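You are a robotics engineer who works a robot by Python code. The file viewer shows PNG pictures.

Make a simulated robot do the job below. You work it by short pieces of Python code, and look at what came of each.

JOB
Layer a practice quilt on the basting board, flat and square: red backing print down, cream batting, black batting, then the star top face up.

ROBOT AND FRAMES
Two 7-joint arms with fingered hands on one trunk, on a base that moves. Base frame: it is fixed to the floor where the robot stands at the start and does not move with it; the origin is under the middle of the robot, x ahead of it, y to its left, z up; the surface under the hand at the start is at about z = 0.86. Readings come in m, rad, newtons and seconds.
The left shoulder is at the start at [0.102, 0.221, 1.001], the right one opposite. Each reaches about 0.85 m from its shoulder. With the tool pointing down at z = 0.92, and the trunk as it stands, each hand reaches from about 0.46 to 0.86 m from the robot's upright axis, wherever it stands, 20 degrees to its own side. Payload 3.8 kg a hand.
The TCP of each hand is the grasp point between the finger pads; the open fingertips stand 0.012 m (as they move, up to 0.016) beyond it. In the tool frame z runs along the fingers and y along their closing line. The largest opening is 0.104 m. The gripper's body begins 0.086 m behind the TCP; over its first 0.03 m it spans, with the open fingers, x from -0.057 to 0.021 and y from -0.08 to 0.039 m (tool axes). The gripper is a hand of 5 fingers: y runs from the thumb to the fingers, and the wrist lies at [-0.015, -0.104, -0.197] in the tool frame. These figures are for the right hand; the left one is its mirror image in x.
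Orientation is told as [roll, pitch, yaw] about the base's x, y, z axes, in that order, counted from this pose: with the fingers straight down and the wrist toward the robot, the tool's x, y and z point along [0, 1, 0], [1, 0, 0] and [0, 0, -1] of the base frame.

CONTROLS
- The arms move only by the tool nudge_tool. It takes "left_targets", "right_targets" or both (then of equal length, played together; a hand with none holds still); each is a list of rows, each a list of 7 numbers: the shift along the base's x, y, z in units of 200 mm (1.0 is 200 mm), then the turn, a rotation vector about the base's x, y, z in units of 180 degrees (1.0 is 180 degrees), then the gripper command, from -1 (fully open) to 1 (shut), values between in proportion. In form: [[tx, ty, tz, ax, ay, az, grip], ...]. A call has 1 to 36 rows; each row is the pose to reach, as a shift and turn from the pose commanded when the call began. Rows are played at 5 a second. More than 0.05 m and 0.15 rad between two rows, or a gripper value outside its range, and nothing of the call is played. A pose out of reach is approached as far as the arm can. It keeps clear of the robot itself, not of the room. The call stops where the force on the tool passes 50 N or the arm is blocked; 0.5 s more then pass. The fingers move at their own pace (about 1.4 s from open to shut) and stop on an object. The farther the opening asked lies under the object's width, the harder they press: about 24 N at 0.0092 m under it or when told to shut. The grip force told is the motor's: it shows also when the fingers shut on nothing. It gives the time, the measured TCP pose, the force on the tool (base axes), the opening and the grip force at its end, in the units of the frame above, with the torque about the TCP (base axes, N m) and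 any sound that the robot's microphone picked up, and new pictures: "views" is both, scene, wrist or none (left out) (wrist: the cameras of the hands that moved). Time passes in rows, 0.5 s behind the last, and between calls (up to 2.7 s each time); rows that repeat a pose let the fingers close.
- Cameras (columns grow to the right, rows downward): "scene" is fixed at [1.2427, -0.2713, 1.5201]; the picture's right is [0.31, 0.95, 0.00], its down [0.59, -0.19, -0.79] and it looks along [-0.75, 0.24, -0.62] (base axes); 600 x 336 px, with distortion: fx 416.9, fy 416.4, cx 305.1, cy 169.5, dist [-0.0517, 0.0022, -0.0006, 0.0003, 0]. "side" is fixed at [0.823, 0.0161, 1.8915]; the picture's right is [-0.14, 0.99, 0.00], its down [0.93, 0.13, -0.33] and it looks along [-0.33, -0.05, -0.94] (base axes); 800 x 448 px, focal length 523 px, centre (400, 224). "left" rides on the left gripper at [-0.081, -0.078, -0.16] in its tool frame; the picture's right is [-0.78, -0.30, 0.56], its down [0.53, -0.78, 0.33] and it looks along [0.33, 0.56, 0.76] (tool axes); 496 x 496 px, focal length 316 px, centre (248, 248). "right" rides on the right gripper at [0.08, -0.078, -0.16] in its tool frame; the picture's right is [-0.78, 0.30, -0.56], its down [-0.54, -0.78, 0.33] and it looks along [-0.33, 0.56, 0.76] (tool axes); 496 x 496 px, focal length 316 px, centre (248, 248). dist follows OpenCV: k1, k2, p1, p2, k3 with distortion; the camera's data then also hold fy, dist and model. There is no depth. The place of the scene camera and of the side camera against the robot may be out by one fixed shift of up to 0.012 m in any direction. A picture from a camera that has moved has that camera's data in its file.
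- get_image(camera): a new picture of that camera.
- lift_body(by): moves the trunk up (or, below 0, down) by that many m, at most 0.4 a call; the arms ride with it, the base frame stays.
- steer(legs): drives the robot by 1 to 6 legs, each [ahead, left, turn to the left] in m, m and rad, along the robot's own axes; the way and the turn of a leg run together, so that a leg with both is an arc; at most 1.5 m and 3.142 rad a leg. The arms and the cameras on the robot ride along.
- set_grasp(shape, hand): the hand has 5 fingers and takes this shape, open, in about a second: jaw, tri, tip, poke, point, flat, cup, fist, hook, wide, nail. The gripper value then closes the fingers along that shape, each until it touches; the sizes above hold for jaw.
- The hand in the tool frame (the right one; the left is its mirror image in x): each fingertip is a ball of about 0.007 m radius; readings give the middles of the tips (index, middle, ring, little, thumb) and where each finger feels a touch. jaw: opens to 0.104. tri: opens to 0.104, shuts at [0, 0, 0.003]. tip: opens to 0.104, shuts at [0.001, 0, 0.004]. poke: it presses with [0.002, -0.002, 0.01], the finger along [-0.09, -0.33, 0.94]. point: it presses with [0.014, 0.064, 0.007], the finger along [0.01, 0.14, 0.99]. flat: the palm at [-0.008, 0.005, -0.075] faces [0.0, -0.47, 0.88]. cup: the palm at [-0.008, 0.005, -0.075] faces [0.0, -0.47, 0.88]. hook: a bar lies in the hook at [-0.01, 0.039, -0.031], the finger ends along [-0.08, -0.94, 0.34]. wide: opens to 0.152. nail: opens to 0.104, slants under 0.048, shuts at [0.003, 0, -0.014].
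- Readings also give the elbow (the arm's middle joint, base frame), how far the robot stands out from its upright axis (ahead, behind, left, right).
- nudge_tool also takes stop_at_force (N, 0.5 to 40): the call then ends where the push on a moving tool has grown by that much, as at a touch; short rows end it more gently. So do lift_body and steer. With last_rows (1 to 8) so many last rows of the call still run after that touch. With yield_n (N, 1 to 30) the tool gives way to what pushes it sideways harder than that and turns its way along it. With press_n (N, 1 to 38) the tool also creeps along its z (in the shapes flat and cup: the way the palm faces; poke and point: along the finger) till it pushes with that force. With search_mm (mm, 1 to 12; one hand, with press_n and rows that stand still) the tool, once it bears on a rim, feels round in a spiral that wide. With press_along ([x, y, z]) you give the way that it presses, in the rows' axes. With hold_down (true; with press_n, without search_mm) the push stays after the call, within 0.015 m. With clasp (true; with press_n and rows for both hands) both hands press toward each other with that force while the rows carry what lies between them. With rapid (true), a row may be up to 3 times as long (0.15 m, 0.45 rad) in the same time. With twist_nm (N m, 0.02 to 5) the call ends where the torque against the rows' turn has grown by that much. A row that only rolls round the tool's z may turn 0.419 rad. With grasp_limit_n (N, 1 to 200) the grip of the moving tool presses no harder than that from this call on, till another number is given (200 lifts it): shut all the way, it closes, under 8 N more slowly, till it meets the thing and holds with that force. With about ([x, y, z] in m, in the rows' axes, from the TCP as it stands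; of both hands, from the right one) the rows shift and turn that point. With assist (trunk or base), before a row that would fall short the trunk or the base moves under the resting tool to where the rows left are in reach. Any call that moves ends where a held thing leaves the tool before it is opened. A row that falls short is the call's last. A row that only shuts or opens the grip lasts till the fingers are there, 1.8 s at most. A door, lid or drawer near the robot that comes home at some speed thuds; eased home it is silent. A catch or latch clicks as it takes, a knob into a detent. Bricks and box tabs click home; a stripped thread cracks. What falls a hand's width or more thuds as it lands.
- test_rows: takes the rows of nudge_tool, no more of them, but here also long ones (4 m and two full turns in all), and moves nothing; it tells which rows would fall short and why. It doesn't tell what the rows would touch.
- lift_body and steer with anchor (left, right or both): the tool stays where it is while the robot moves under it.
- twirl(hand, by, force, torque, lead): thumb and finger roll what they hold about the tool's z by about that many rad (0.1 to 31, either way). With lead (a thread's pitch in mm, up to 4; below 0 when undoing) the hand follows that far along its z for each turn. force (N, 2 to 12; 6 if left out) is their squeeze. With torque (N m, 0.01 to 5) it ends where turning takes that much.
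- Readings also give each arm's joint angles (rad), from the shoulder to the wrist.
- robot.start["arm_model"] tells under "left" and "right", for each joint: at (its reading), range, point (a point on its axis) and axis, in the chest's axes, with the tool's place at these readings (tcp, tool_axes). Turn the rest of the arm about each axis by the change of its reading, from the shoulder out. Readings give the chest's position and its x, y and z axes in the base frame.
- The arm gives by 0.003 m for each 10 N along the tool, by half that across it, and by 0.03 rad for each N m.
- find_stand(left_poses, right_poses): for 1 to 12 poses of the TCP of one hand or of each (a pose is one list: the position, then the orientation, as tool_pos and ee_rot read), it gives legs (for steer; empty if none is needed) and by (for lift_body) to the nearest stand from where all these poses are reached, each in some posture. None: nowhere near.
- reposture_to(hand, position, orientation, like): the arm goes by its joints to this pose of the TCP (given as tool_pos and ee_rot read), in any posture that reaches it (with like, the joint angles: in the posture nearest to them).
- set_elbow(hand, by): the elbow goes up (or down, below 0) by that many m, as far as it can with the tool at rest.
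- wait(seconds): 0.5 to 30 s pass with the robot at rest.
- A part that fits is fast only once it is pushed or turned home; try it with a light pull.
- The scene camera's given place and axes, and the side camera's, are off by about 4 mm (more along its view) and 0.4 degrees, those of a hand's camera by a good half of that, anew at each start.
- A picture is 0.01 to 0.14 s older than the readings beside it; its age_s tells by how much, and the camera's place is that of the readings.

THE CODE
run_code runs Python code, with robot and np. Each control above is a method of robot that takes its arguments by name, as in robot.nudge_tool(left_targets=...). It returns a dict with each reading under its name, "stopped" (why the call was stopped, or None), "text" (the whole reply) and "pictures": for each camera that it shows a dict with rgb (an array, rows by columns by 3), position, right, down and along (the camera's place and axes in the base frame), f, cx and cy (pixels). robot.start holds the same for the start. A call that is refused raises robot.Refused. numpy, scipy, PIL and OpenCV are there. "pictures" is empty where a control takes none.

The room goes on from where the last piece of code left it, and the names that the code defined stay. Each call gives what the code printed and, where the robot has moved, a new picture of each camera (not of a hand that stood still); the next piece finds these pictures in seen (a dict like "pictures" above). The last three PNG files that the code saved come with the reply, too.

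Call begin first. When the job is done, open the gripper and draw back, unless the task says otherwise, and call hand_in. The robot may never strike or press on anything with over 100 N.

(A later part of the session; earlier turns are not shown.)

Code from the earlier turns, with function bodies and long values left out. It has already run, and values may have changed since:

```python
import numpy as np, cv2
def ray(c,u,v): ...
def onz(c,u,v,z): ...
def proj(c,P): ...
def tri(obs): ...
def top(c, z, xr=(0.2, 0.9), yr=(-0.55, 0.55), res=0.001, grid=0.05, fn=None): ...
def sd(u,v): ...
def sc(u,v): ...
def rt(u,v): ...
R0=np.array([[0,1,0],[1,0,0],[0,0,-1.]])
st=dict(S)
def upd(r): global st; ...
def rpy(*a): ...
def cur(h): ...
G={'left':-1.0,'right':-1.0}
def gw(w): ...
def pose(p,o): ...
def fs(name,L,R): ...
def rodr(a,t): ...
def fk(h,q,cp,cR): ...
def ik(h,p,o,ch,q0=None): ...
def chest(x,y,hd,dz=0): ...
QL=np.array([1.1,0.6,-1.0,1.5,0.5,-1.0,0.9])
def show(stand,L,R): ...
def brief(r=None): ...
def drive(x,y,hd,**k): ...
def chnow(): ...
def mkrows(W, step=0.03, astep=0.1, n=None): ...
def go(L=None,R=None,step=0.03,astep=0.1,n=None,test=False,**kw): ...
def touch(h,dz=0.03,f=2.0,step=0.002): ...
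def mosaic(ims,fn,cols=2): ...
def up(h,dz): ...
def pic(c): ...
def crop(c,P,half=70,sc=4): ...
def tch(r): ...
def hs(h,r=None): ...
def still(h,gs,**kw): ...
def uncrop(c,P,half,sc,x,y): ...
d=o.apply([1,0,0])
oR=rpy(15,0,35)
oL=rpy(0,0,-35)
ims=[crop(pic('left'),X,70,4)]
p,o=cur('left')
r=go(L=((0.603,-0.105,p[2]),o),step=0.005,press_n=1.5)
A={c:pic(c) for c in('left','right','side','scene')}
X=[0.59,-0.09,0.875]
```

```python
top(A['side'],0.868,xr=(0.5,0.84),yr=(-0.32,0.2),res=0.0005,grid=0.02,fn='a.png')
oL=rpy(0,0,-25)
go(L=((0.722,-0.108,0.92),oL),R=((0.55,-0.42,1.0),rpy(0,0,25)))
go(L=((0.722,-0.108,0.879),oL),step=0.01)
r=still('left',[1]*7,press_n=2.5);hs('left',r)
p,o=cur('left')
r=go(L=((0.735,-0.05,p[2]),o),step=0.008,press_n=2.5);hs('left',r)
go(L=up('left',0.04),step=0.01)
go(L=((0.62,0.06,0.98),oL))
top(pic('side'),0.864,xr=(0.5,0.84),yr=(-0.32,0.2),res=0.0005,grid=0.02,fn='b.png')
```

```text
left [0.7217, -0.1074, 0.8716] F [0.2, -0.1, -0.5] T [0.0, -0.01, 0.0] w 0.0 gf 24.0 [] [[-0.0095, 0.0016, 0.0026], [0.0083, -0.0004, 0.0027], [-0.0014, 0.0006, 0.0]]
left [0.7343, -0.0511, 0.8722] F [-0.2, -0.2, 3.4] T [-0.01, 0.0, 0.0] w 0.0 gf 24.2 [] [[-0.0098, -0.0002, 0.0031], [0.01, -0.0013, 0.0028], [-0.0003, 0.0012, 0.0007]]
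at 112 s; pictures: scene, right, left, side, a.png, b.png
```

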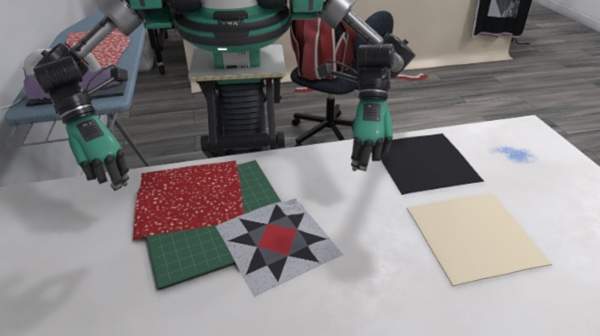

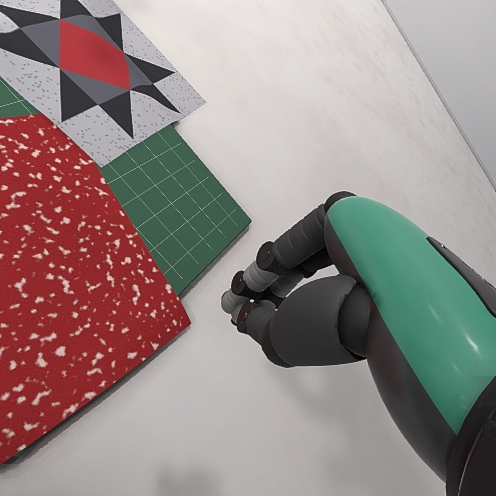

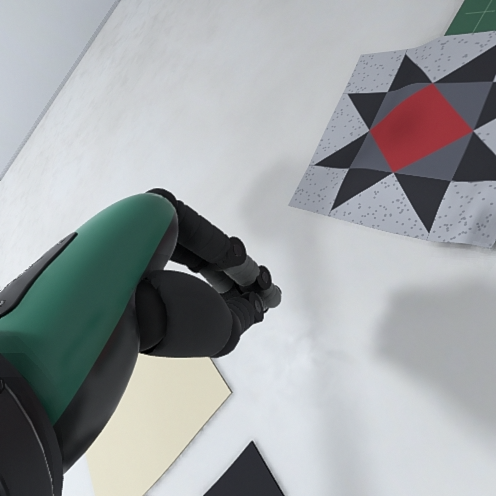

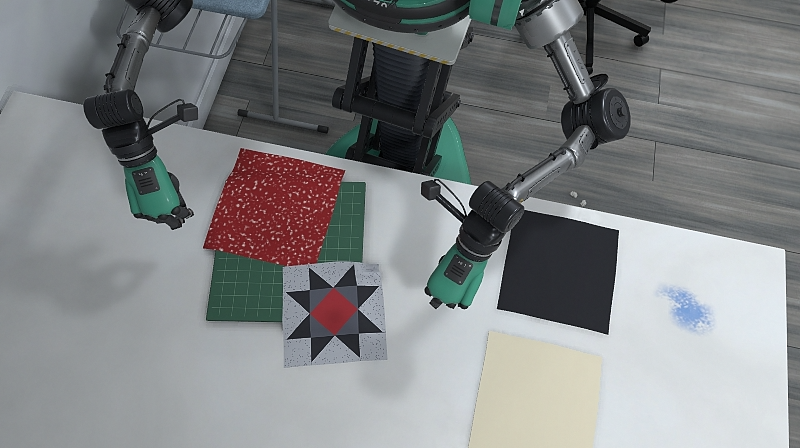

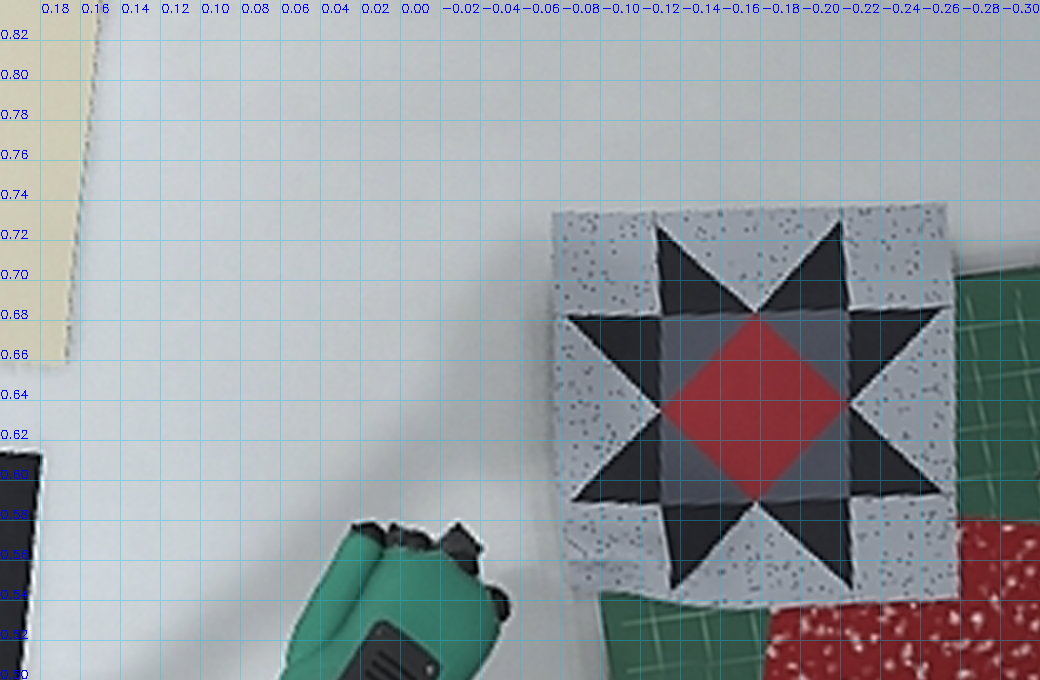

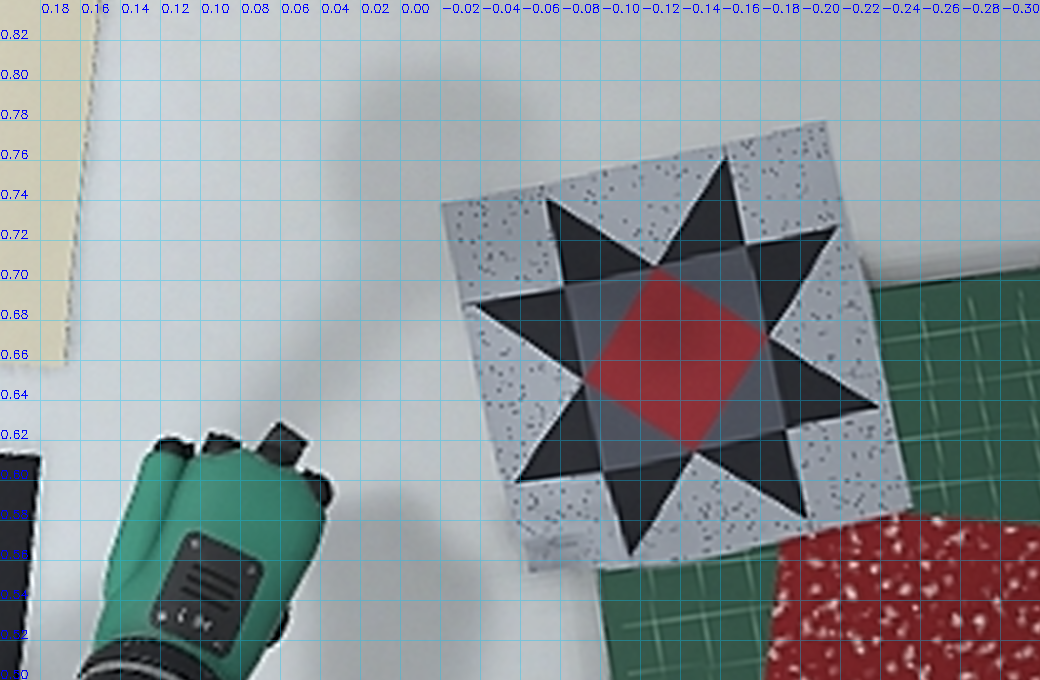

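```python
go(L=((0.647,-0.058,0.92),oL))
go(L=((0.647,-0.058,0.877),oL),step=0.01)
r=still('left',[1]*7,press_n=2.5);hs('left',r)
p,o=cur('left')
r=go(L=((0.64,0.12,p[2]),o),step=0.008,press_n=2.5);hs('left',r)
go(L=up('left',0.04),step=0.01)
go(L=((0.55,0.17,0.96),rpy(0,0,-20)))
A={c:pic(c) for c in('left','right','side','scene')}
top(A['side'],0.866,xr=(0.3,0.8),yr=(-0.48,0.22),res=0.0006,grid=0.02,fn='b.png')
```

```text
left [0.6469, -0.0572, 0.8722] F [0.3, -0.2, 0.7] T [0.02, 0.0, 0.03] w 0.0 gf 23.8 [] [[-0.0089, 0.0001, 0.0029], [0.0096, -0.0093, -0.0009], [-0.0016, 0.0095, -0.0037]]
left [0.6395, 0.1202, 0.8709] F [0.2, -0.9, 3.1] T [-0.07, 0.04, -0.03] w 0.0 gf 24.3 [] [[-0.0089, 0.0001, 0.0029], [0.0097, -0.0086, -0.0017], [-0.0016, 0.0095, -0.0037]]
at 125 s; pictures: scene, left, side, b.png
```

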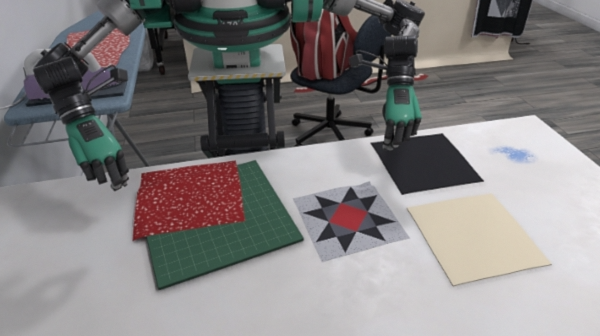

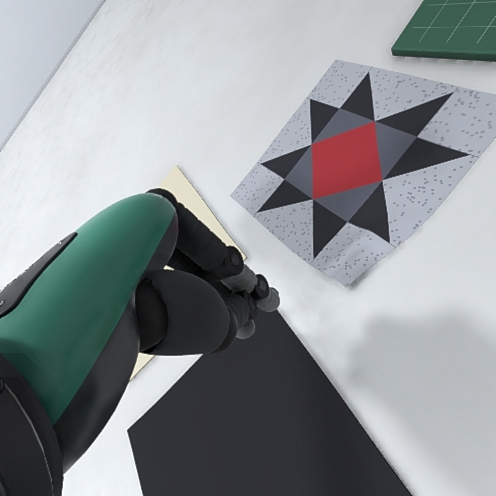

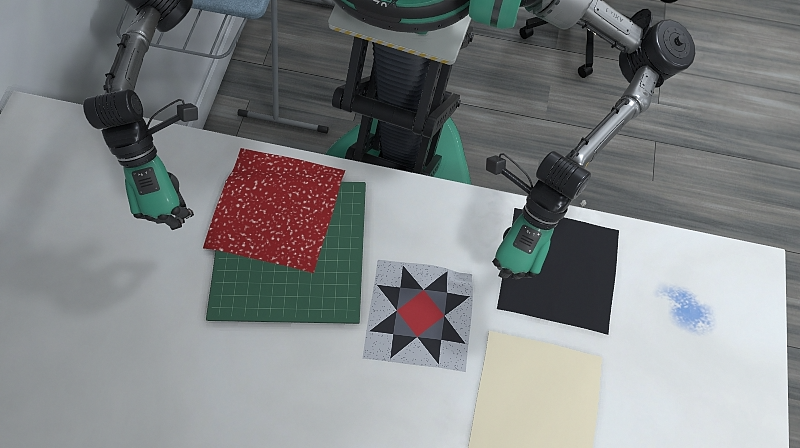

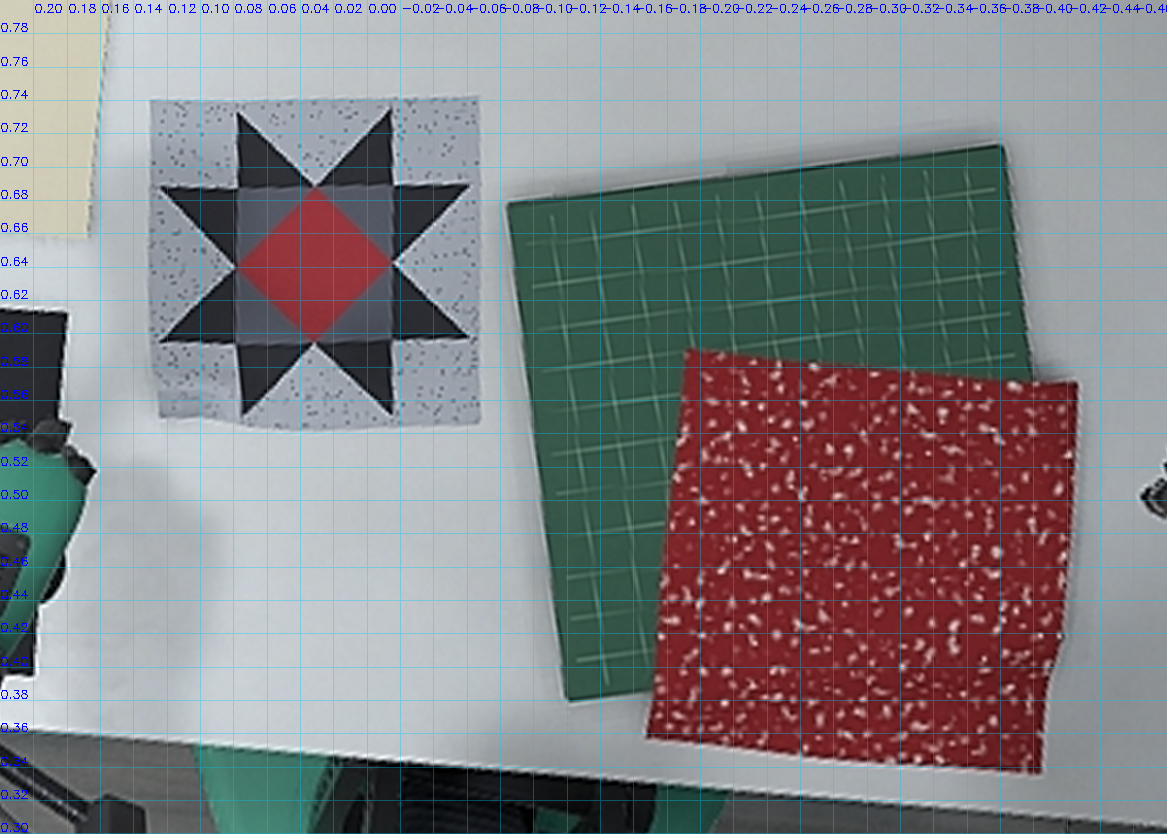

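```python
go(L=(None,None,gw(0.05)),R=(None,None,gw(0.05)),n=3)
go(L=((0.545,0.185,0.90),rpy(0,0,-25)))
a=pic('left')
go(L=((0.56,0.16,0.90),rpy(0,0,-70)))
b=pic('left')
X=[0.56,0.11,0.862]
mosaic([crop(a,X,70,5),crop(b,X,70,5)],'a.png')
```

```text
at 133 s; pictures: scene, right, left, side, a.png
```

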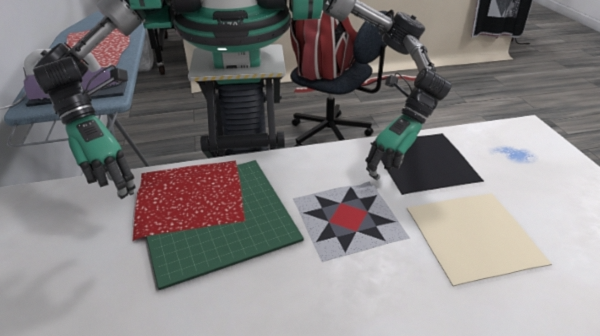

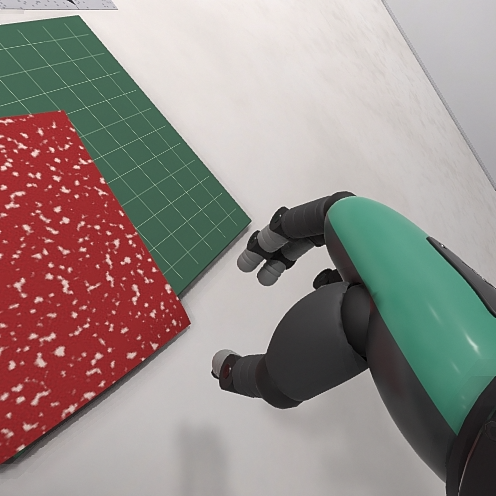

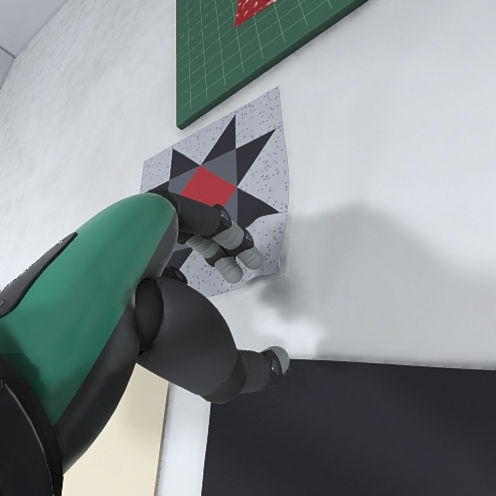

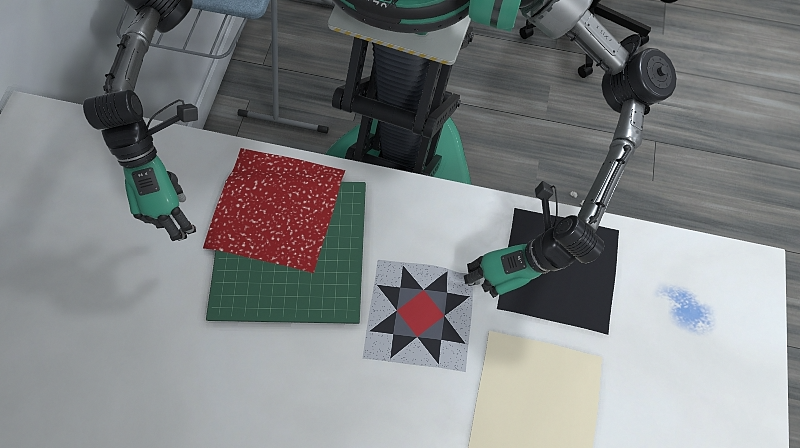

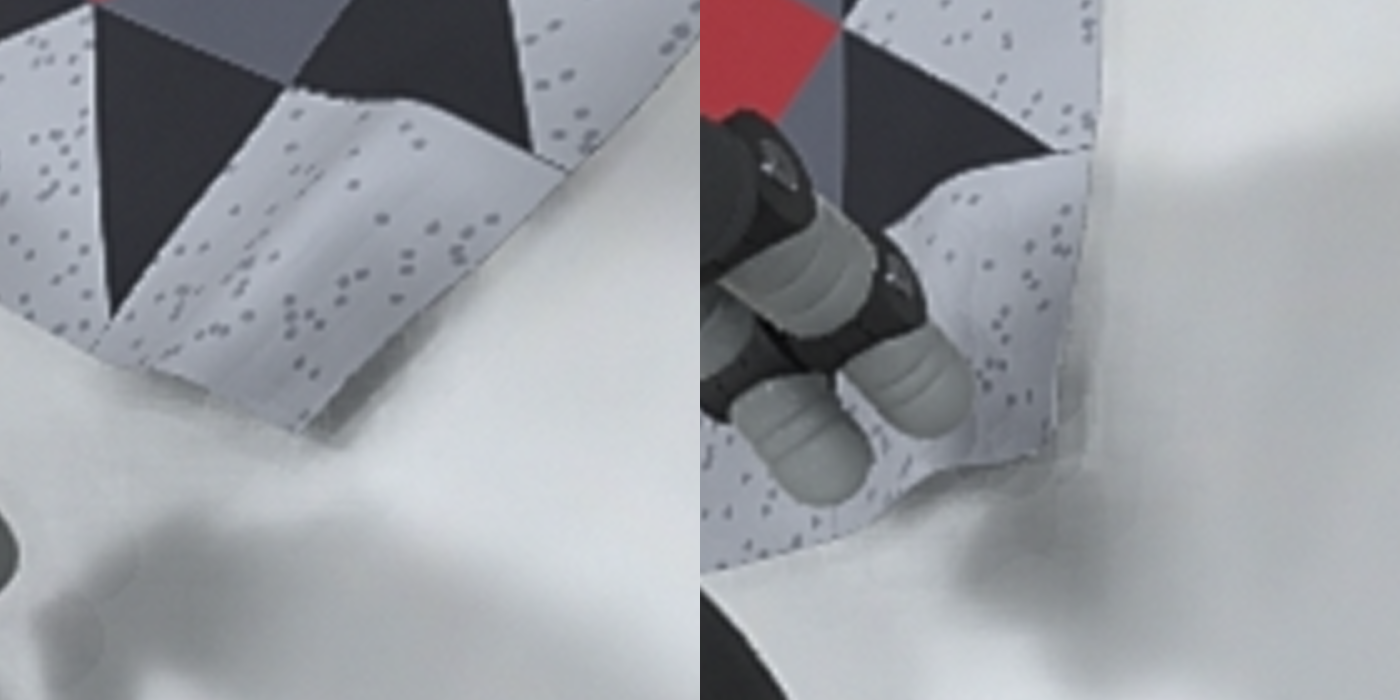

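```python
for n,l,r_ in[('corner',(296,431),(353,456)),('edge',(568,171),(389,149)),('tip',(531,150),(353,152)),('ridge',(418,101),(245,180)),('red',(96,4),(142,24)),('ridgeL',(190,382),(232,474))]:
    print(n,tri([uncrop(a,X,70,5,*l),uncrop(b,X,70,5,*r_)]))
```

```text
corner (array([0.56679695, 0.12229661, 0.84952853]), [0.0, 0.0])
edge (array([0.55562083, 0.07065968, 0.85106634]), [0.0006, 0.0006])
tip (array([0.56087367, 0.07088949, 0.85393651]), [0.0006, 0.0006])
ridge (array([0.58031924, 0.07127122, 0.8565053 ]), [0.0009, 0.0009])
red (array([0.53422828, 0.1149535 , 0.96035856]), [0.0048, 0.0048])
ridgeL (array([0.5822658 , 0.12514532, 0.85913732]), [0.0011, 0.0011])
at 133 s; pictures: none, as the robot has not moved
```

```python
go(L=((0.52,0.12,0.98),rpy(0,0,-25)))
for shp in('fist','poke','flat'):
    r=upd(robot.set_grasp(shape=shp,hand='left'));G['left']=-1
    print(shp,st['left_fingertips'],st['left_grip_width'])
```

```text
fist [[-0.0052, -0.0057, -0.0562], [0.0097, -0.0069, -0.0551], [0.025, -0.0096, -0.058], [0.0365, -0.0111, -0.0594], [-0.0203, 0.0199, -0.0198]] 0.0
poke [[-0.0015, 0.0063, 0.0054], [0.0091, -0.0035, -0.0451], [0.0248, -0.0069, -0.0489], [0.0377, -0.0098, -0.0562], [-0.0097, 0.0009, -0.0382]] 0.0
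flat [[-0.0102, 0.0933, -0.0197], [0.0105, 0.0989, -0.0127], [0.0333, 0.0927, -0.0199], [0.0557, 0.0696, -0.0305], [-0.0434, 0.0546, -0.0461]] 0.0
at 139 s; pictures: scene, left, side
```

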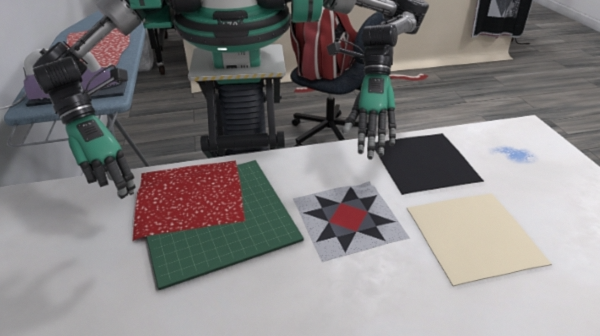

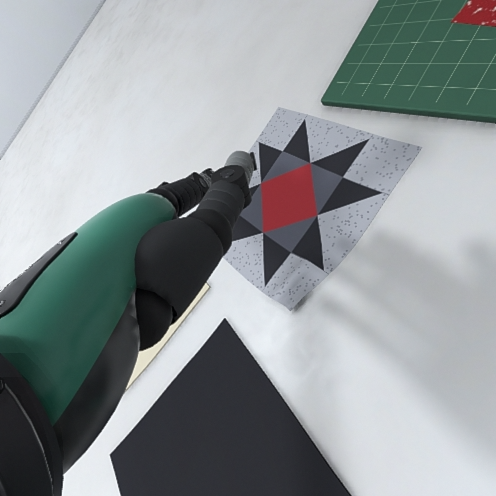

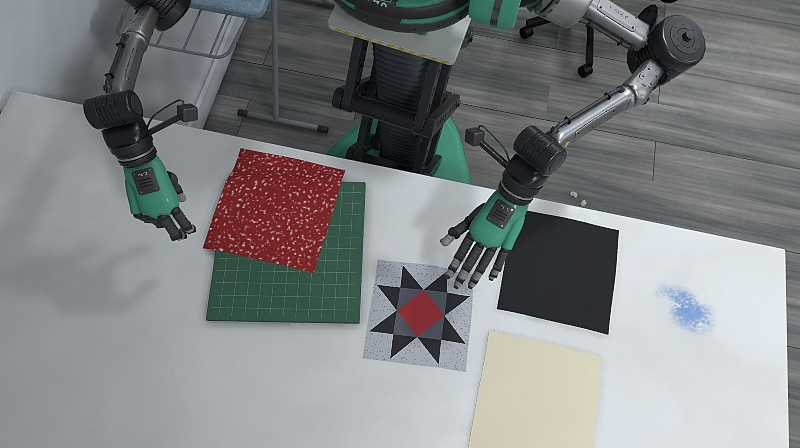

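```python
def tcp_for(pt,o,tl): return np.array(pt)-o.as_matrix()@R0@np.array(tl)
oL=rpy(0,0,-25);mid=[0.0105,0.0989,-0.0127]
for pt in[(0.577,0.085),(0.576,0.115),(0.556,0.115)]:
    go(L=(tcp_for([pt[0],pt[1],0.89],oL,mid),oL))
    go(L=(tcp_for([pt[0],pt[1],0.873],oL,mid),oL),step=0.01)
    r=still('left',[-1]*8,press_n=4,press_along=[0,0,-1]);hs('left',r)
    go(L=up('left',0.02))
go(L=up('left',0.06))
upd(robot.set_grasp(shape='tri',hand='left'));G['left']=-1
go(L=((0.545,0.185,0.94),rpy(0,0,-25),gw(0.05)))
go(L=((0.545,0.185,0.90),rpy(0,0,-25)))
b=pic('left')
mosaic([crop(a,X,70,5),crop(b,X,70,5)],'a.png')
```

```text
left [0.4834, 0.1172, 0.8482] F [-0.7, -0.6, 1.0] T [-0.06, -0.07, 0.0] w 0.0 gf 0.0 [] [[-0.0102, 0.0933, -0.0197], [0.0108, 0.1058, -0.0204], [-0.0393, 0.057, -0.0469]]
left [0.481, 0.148, 0.8472] F [0.0, -0.5, 1.0] T [-0.06, -0.07, -0.04] w 0.0 gf 0.1 [] [[-0.0114, 0.0959, -0.0239], [0.0112, 0.1072, -0.0199], [-0.0393, 0.057, -0.0469]]
left [0.4619, 0.1489, 0.8472] F [-0.3, -0.7, 0.7] T [-0.03, -0.11, 0.02] w 0.0964 gf 0.0 [] [[-0.0114, 0.0959, -0.0239], [0.0111, 0.1078, -0.0198], [-0.0393, 0.057, -0.0469]]
at 157 s; pictures: scene, left, side, a.png
```

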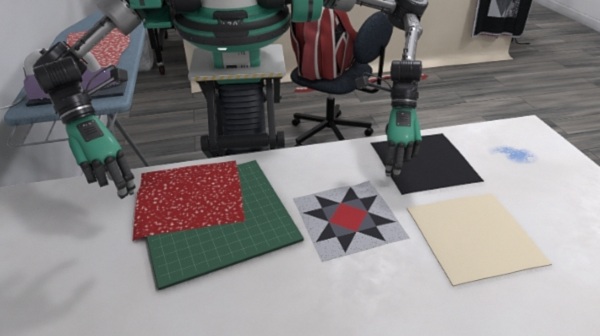

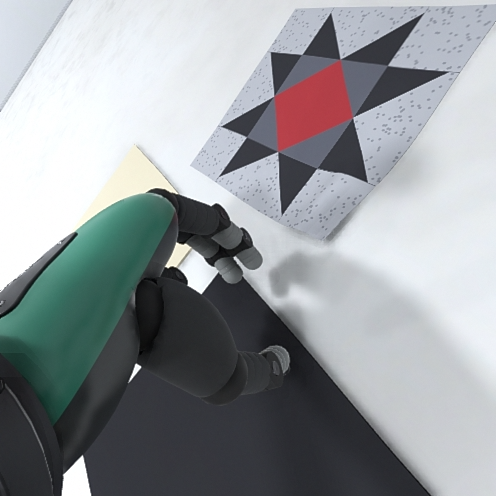

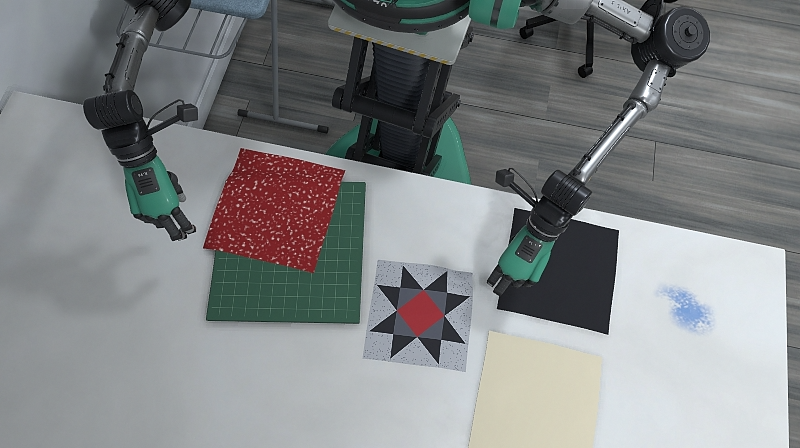

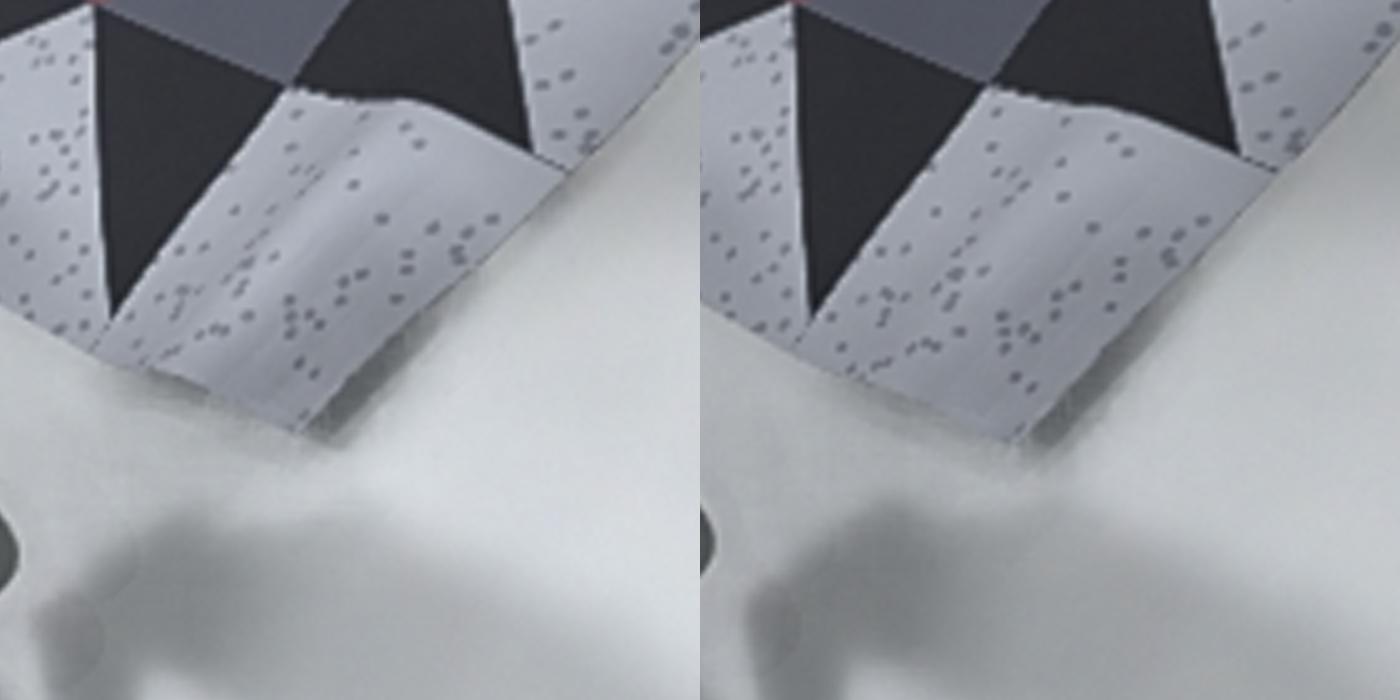

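```python
go(L=((0.55,0.12,0.98),rpy(0,0,-25)))
oL=rpy(0,0,-25)
go(L=((0.555,-0.21,0.95),oL,gw(0.004)),R=((0.55,-0.47,1.0),rpy(0,0,20)))
go(L=((0.555,-0.21,0.887),oL),step=0.015)
r=still('left',[G['left']]*7,press_n=3);hs('left',r)
p,o=cur('left')
r=go(L=((0.575,-0.158,p[2]),o),step=0.008,press_n=3);hs('left',r)
go(L=up('left',0.04),step=0.01)
go(L=((0.56,-0.06,0.99),oL,gw(0.024)),R=((0.53,-0.46,0.99),rpy(0,0,20),gw(0.024)))
A={c:pic(c) for c in('left','right','side','scene')}
kw=dict(xr=(0.32,0.74),yr=(-0.46,-0.04),res=0.0007,grid=0.02)
mosaic([top(A[c],0.871,**kw) for c in('left','right','side','scene')],'a.png')
```

```text
left [0.5557, -0.1433, 0.9526] F [-0.2, -0.2, -0.2] T [0.02, 0.03, -0.04] w 0.0042 gf 0.1 [] [[-0.0089, 0.0095, 0.0043], [0.0086, 0.0094, 0.0037], [0.0005, -0.0095, 0.0029]]
left [0.5568, -0.1443, 0.9511] F [-0.6, -0.4, 0.3] T [-0.01, -0.02, -0.01] w 0.0042 gf 0.0 [] [[-0.0089, 0.0095, 0.0043], [0.0086, 0.0094, 0.0037], [0.0005, -0.0095, 0.0029]]
at 165 s; pictures: scene, right, left, side, a.png
```

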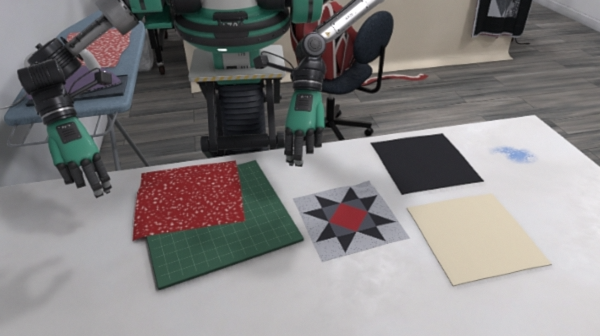

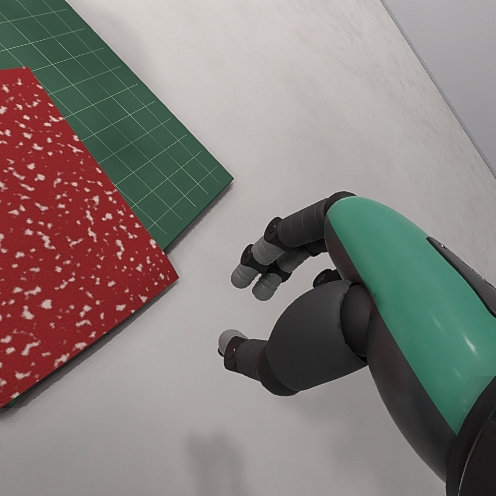

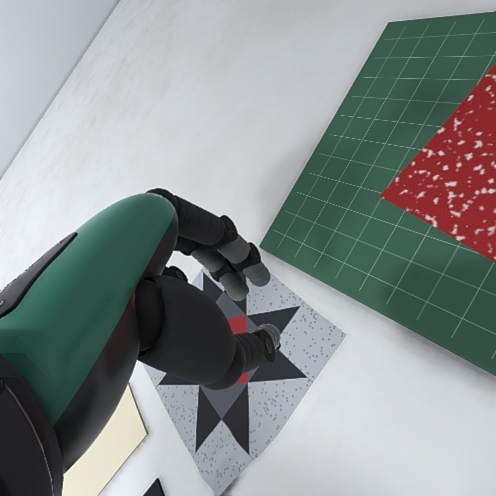

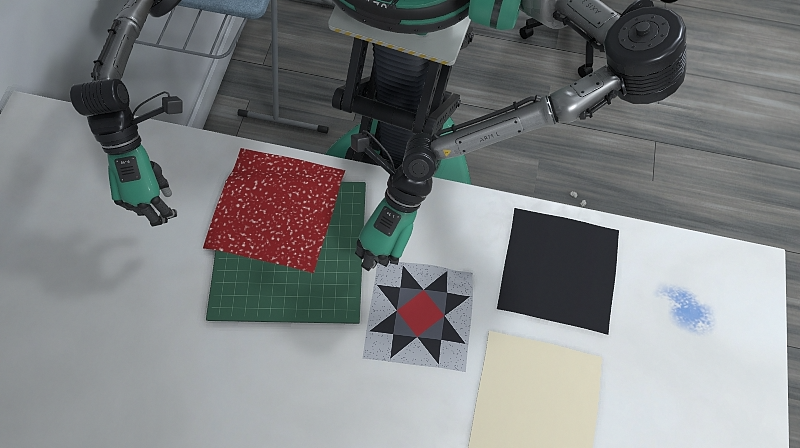

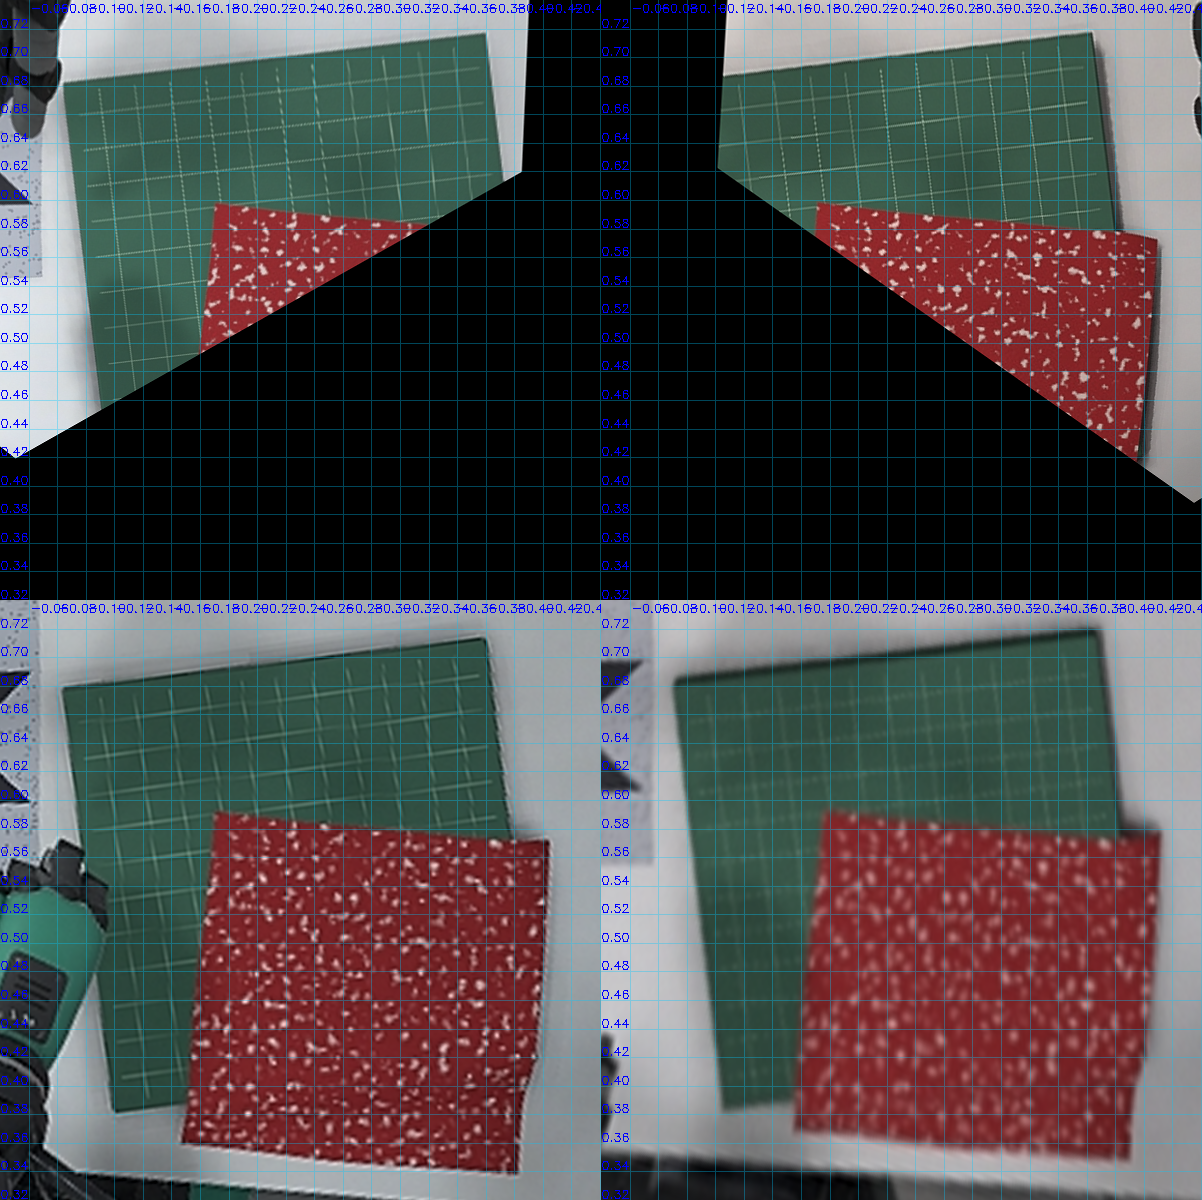

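```python
brief();print(r['text'][:300])
_go=go
def go(L=None,R=None,**kw):
    r=_go(L=L,R=R,**kw)
    if kw.get('test'): return r
    for l in r['text'].split('\n'):
        if 'short' in l or 'sound' in l or 'reach' in l: print('NOTE:',l)
    if not r['stopped'] and 'press_n' not in kw:
        for h,w in(('left',L),('right',R)):
            if w is None: continue
            w=w[-1] if isinstance(w,list) else w
            if w[0] is not None and np.linalg.norm(cur(h)[0]-w[0])>0.008:
                brief();raise RuntimeError(h+' fell short')
    return r
print(_go(L=((0.555,-0.21,0.95),oL),test=True))
```

```text
left [ 0.5614 -0.0594  0.9901] [  0.3  -0.2 -25.4] F [0.3, -0.2, -0.8] w 0.023 gf 0.0 q [-0.923, 2.306, 0.827, 2.072, 1.105, -0.791, 1.218] elb [0.3502, 0.2759, 1.3186]
right [ 0.5312 -0.4595  0.9908] [ 0.1 -0.2 19.7] F [-0.2, 1.0, 0.0] w 0.0281 gf 3.6 q [0.794, 0.923, -0.539, 1.716, 1.183, -1.253, -0.094] elb [0.1263, -0.5642, 1.0954]
t 165.1 stopped None base [0.0475, -0.0907, -0.212] chest [0.0395, -0.0882, 1.2208]
time_s: 162.7
left_tool_pos: [0.5568, -0.1443, 0.9511]
left_ee_rot: [-0.006, -0.002, -0.434]
left_wrist_force: [-0.6, -0.4, 0.3]
left_wrist_torque: [-0.01, -0.02, -0.01]
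left_grip_width: 0.0042
left_gripper_force: 0.0
left_shape: tri
left_fingertips: [[-0.0089, 0.0095, 0.0043], [0.0086, 0.0094, 0.00
left hand would fall short: row 4, 5, 6 (row 4: joint 1, 2 at its end (1 is at the shoulder); short by 0.01 m and 0.0 rad; another posture of the arm reaches the last pose; with assist the robot looks for a place from which the rows are in reach)
left fingertips at the last pose, as now bent (base frame): [[0.568, -0.226, 0.946], [0.576, -0.21, 0.946], [0.559, -0.184, 1.005], [0.562, -0.172, 1.012], [0.538, -0.202, 0.947]]
at 165 s; pictures: scene, side
```

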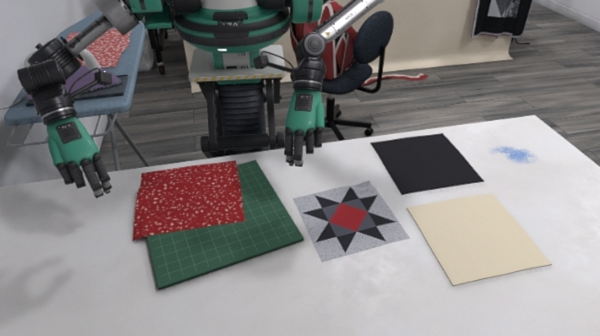

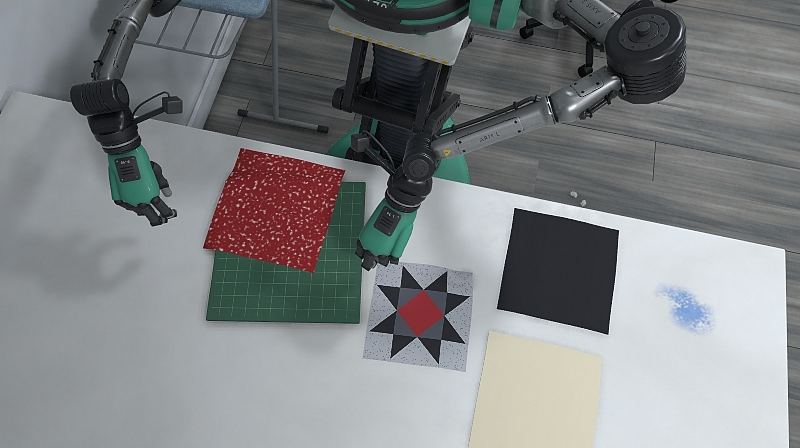

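```python
def repo(h,p,o):
    q,e,mg,pts=ik(h,np.array(p),o,chnow(),QL);print('like',q.round(2),round(e,4),round(mg,2),pts[3].round(2))
    return upd(robot.reposture_to(hand=h,position=list(map(float,p)),orientation=list(map(float,o.as_euler('xyz'))),like=list(map(float,q))))
go(L=((0.56,0.0,1.12),oL))
repo('left',(0.57,-0.04,1.12),oL);brief()
```

```text
like [ 1.69  1.   -1.33  2.01  1.26 -1.36  0.79] 0.0 0.51 [0.35 0.31 1.23]
left [ 0.5707 -0.0403  1.1199] [  0.    0.2 -25. ] F [0.3, 0.1, 0.3] w 0.0234 gf 0.0 q [-1.094, 2.128, 1.506, 2.002, 1.408, -1.265, 0.815] elb [0.3419, 0.3135, 1.2596]
right [ 0.5319 -0.4615  0.9906] [ 0.2 -0.2 19.8] F [0.3, -0.1, 0.0] w 0.024 gf 0.1 q [0.901, 0.988, -0.613, 1.745, 1.251, -1.253, -0.052] elb [0.13, -0.5736, 1.0919]
t 170.9 stopped None base [0.0475, -0.0906, -0.212] chest [0.0466, -0.0903, 1.199]
at 171 s; pictures: scene, right, left, side
```

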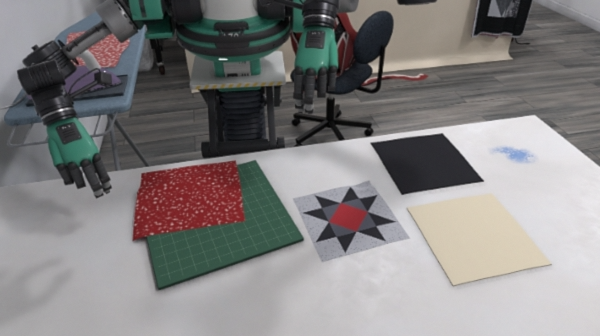

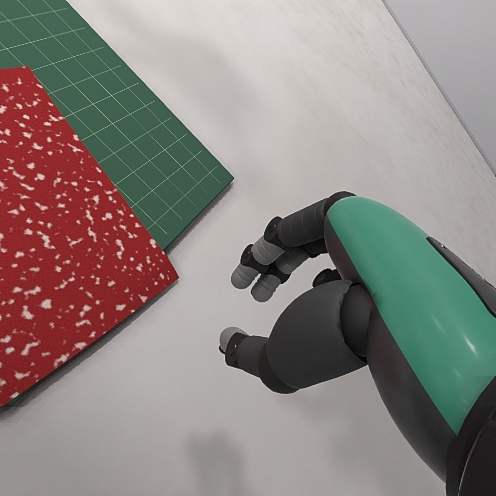

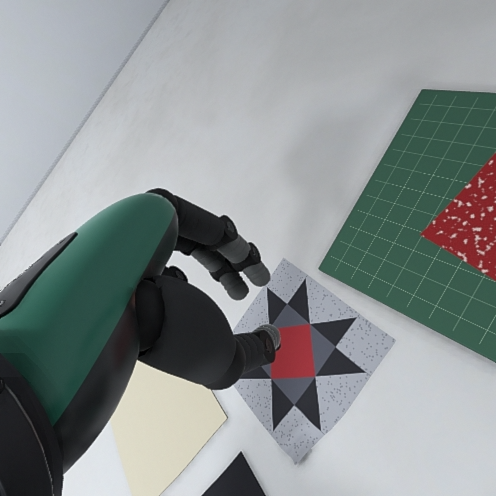

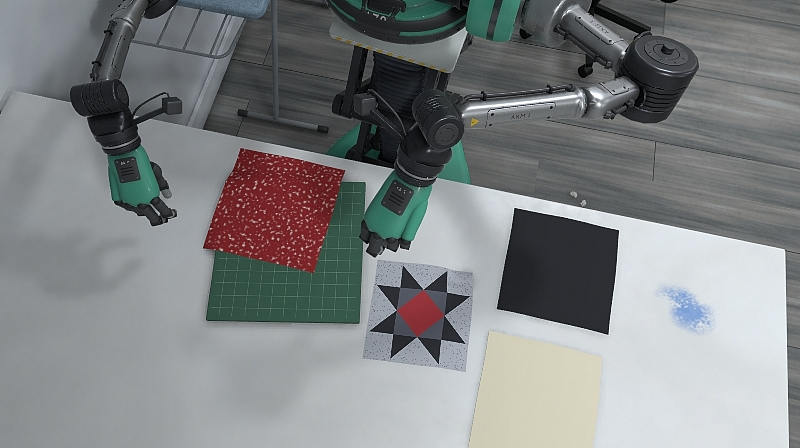

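```python
assert st['left_joint angles'][1]<1.3
go(L=((0.555,-0.21,0.95),oL,gw(0.004)),R=((0.55,-0.47,1.0),rpy(0,0,20)))
go(L=((0.555,-0.21,0.887),oL),step=0.015)
r=still('left',[G['left']]*7,press_n=3);hs('left',r)
p,o=cur('left')
r=go(L=((0.575,-0.158,p[2]),o),step=0.008,press_n=3);hs('left',r)
go(L=up('left',0.04),step=0.01)
go(L=((0.54,-0.08,0.99),oL,gw(0.024)),R=((0.53,-0.45,0.99),rpy(0,0,20),gw(0.024)));brief()
A={c:pic(c) for c in('left','right','side','scene')}
kw=dict(xr=(0.32,0.74),yr=(-0.46,-0.04),res=0.0007,grid=0.02)
mosaic([top(A[c],0.871,**kw) for c in('left','right','side','scene')],'a.png')
```

```text
Traceback (most recent call last):
  File "code33", line 2, in <module>
    assert st['left_joint angles'][1]<1.3
           ^^^^^^^^^^^^^^^^^^^^^^^^^^^^^^
AssertionError
at 171 s; pictures: none, as the robot has not moved
```

```python
go(L=((0.50,0.22,1.12),oL));brief()
repo('left',(0.58,0.12,1.10),oL);brief()
```

```text
left [0.4998 0.2204 1.1208] [ -0.2  -0.1 -25.1] F [-0.7, 0.1, 0.1] w 0.0234 gf 0.0 q [-0.639, 1.271, 1.253, 2.164, 1.585, -1.463, 0.115] elb [0.1573, 0.4075, 1.1506]
right [ 0.5319 -0.4614  0.9904] [ 0.3 -0.2 19.8] F [0.0, 0.2, -0.3] w 0.024 gf 0.0 q [0.892, 0.986, -0.616, 1.738, 1.248, -1.243, -0.058] elb [0.1288, -0.5727, 1.0959]
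t 173.2 stopped None base [0.0475, -0.0906, -0.212] chest [0.0446, -0.0887, 1.2016]
like [ 1.2   1.4  -0.77  2.02  1.42 -1.3   0.37] 0.0 0.49 [0.26 0.38 1.19]
left [0.5789 0.1199 1.0995] [  0.1   0.  -25. ] F [-0.5, 0.1, -0.1] w 0.0234 gf 0.1 q [1.171, 1.403, -0.737, 2.026, 1.422, -1.312, 0.367] elb [0.2612, 0.382, 1.1838]
right [ 0.5315 -0.4613  0.9911] [ 0.2 -0.2 19.8] F [-0.3, 0.3, -0.2] w 0.024 gf 0.0 q [0.897, 0.988, -0.614, 1.744, 1.25, -1.25, -0.054] elb [0.128, -0.5742, 1.0889]
t 176.9 stopped None base [0.0475, -0.0906, -0.212] chest [0.0451, -0.09, 1.1995]
at 177 s; pictures: scene, left, side
```

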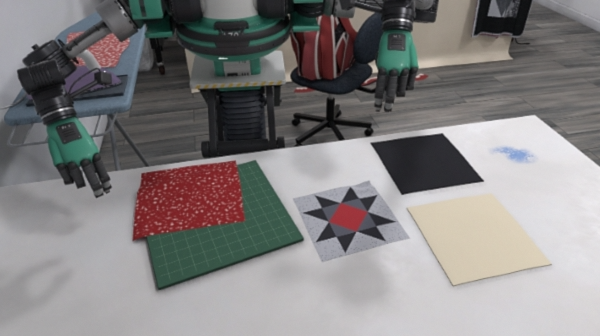

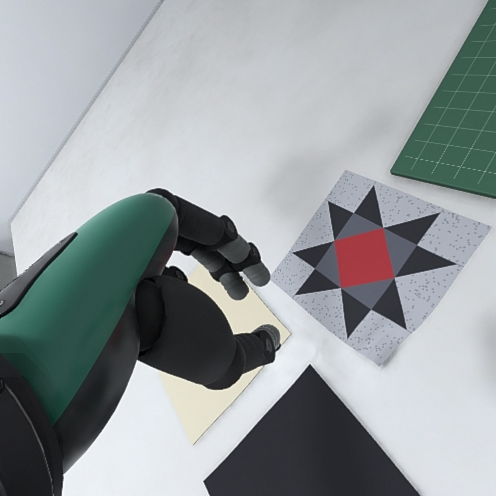

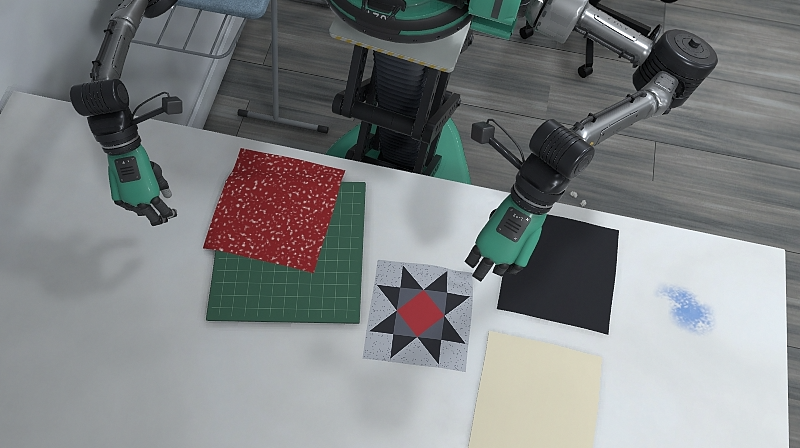

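```python
upd(robot.set_elbow(hand='left',by=-0.05))
go(L=((0.555,-0.21,0.95),oL,gw(0.004)),R=((0.55,-0.47,1.0),rpy(0,0,20)));brief()
go(L=((0.555,-0.21,0.887),oL),step=0.015)
r=still('left',[G['left']]*7,press_n=3);hs('left',r)
p,o=cur('left')
r=go(L=((0.575,-0.158,p[2]),o),step=0.008,press_n=3);hs('left',r)
go(L=up('left',0.04),step=0.01)
go(L=((0.54,-0.08,0.99),oL,gw(0.024)),R=((0.53,-0.45,0.99),rpy(0,0,20),gw(0.024)));brief()
A={c:pic(c) for c in('left','right','side','scene')}
kw=dict(xr=(0.32,0.74),yr=(-0.46,-0.04),res=0.0007,grid=0.02)
mosaic([top(A[c],0.871,**kw) for c in('left','right','side','scene')],'a.png')
```

```text
left [ 0.5577 -0.2097  0.95  ] [  0.2   0.  -25.2] F [0.6, 0.7, 0.0] w 0.0025 gf 0.0 q [0.991, 0.34, -0.976, 1.782, 0.487, -1.534, 0.806] elb [0.3713, 0.1413, 1.0388]
right [ 0.5501 -0.4687  0.9999] [-0.2  0.3 19.9] F [0.7, -0.5, 0.2] w 0.024 gf 0.1 q [0.965, 0.925, -0.634, 1.641, 1.236, -1.283, -0.103] elb [0.1453, -0.5677, 1.0971]
t 181.2 stopped None base [0.0475, -0.0907, -0.212] chest [0.0444, -0.091, 1.2024]
left [0.5548, -0.2097, 0.882] F [1.5, -0.7, 2.0] T [0.02, -0.01, -0.01] w 0.0064 gf 1.1 [] [[-0.0076, 0.0093, 0.0041], [0.0094, 0.009, 0.0037], [-0.0001, -0.01, 0.0026]]
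left [0.5749, -0.1582, 0.8822] F [0.5, -0.9, 3.3] T [-0.07, -0.03, -0.01] w 0.0057 gf 0.0 [] [[-0.0079, 0.0102, 0.004], [0.0089, 0.0093, 0.0036], [-0.0001, -0.01, 0.0026]]
left [ 0.538  -0.0814  0.989 ] [  0.2  -0.1 -24.7] F [-0.5, -0.2, 0.3] w 0.0246 gf 0.1 q [0.866, 0.719, -0.749, 2.143, 0.693, -1.585, 0.742] elb [0.3411, 0.2548, 1.0461]
right [ 0.5301 -0.4504  0.9886] [ 0.2 -0.1 19.7] F [-0.6, 0.5, -0.6] w 0.024 gf 0.0 q [0.888, 0.976, -0.62, 1.759, 1.229, -1.246, -0.03] elb [0.1255, -0.5733, 1.0942]
t 189.1 stopped None base [0.0475, -0.0907, -0.212] chest [0.0443, -0.0905, 1.2023]
at 189 s; pictures: scene, right, left, side, a.png
```

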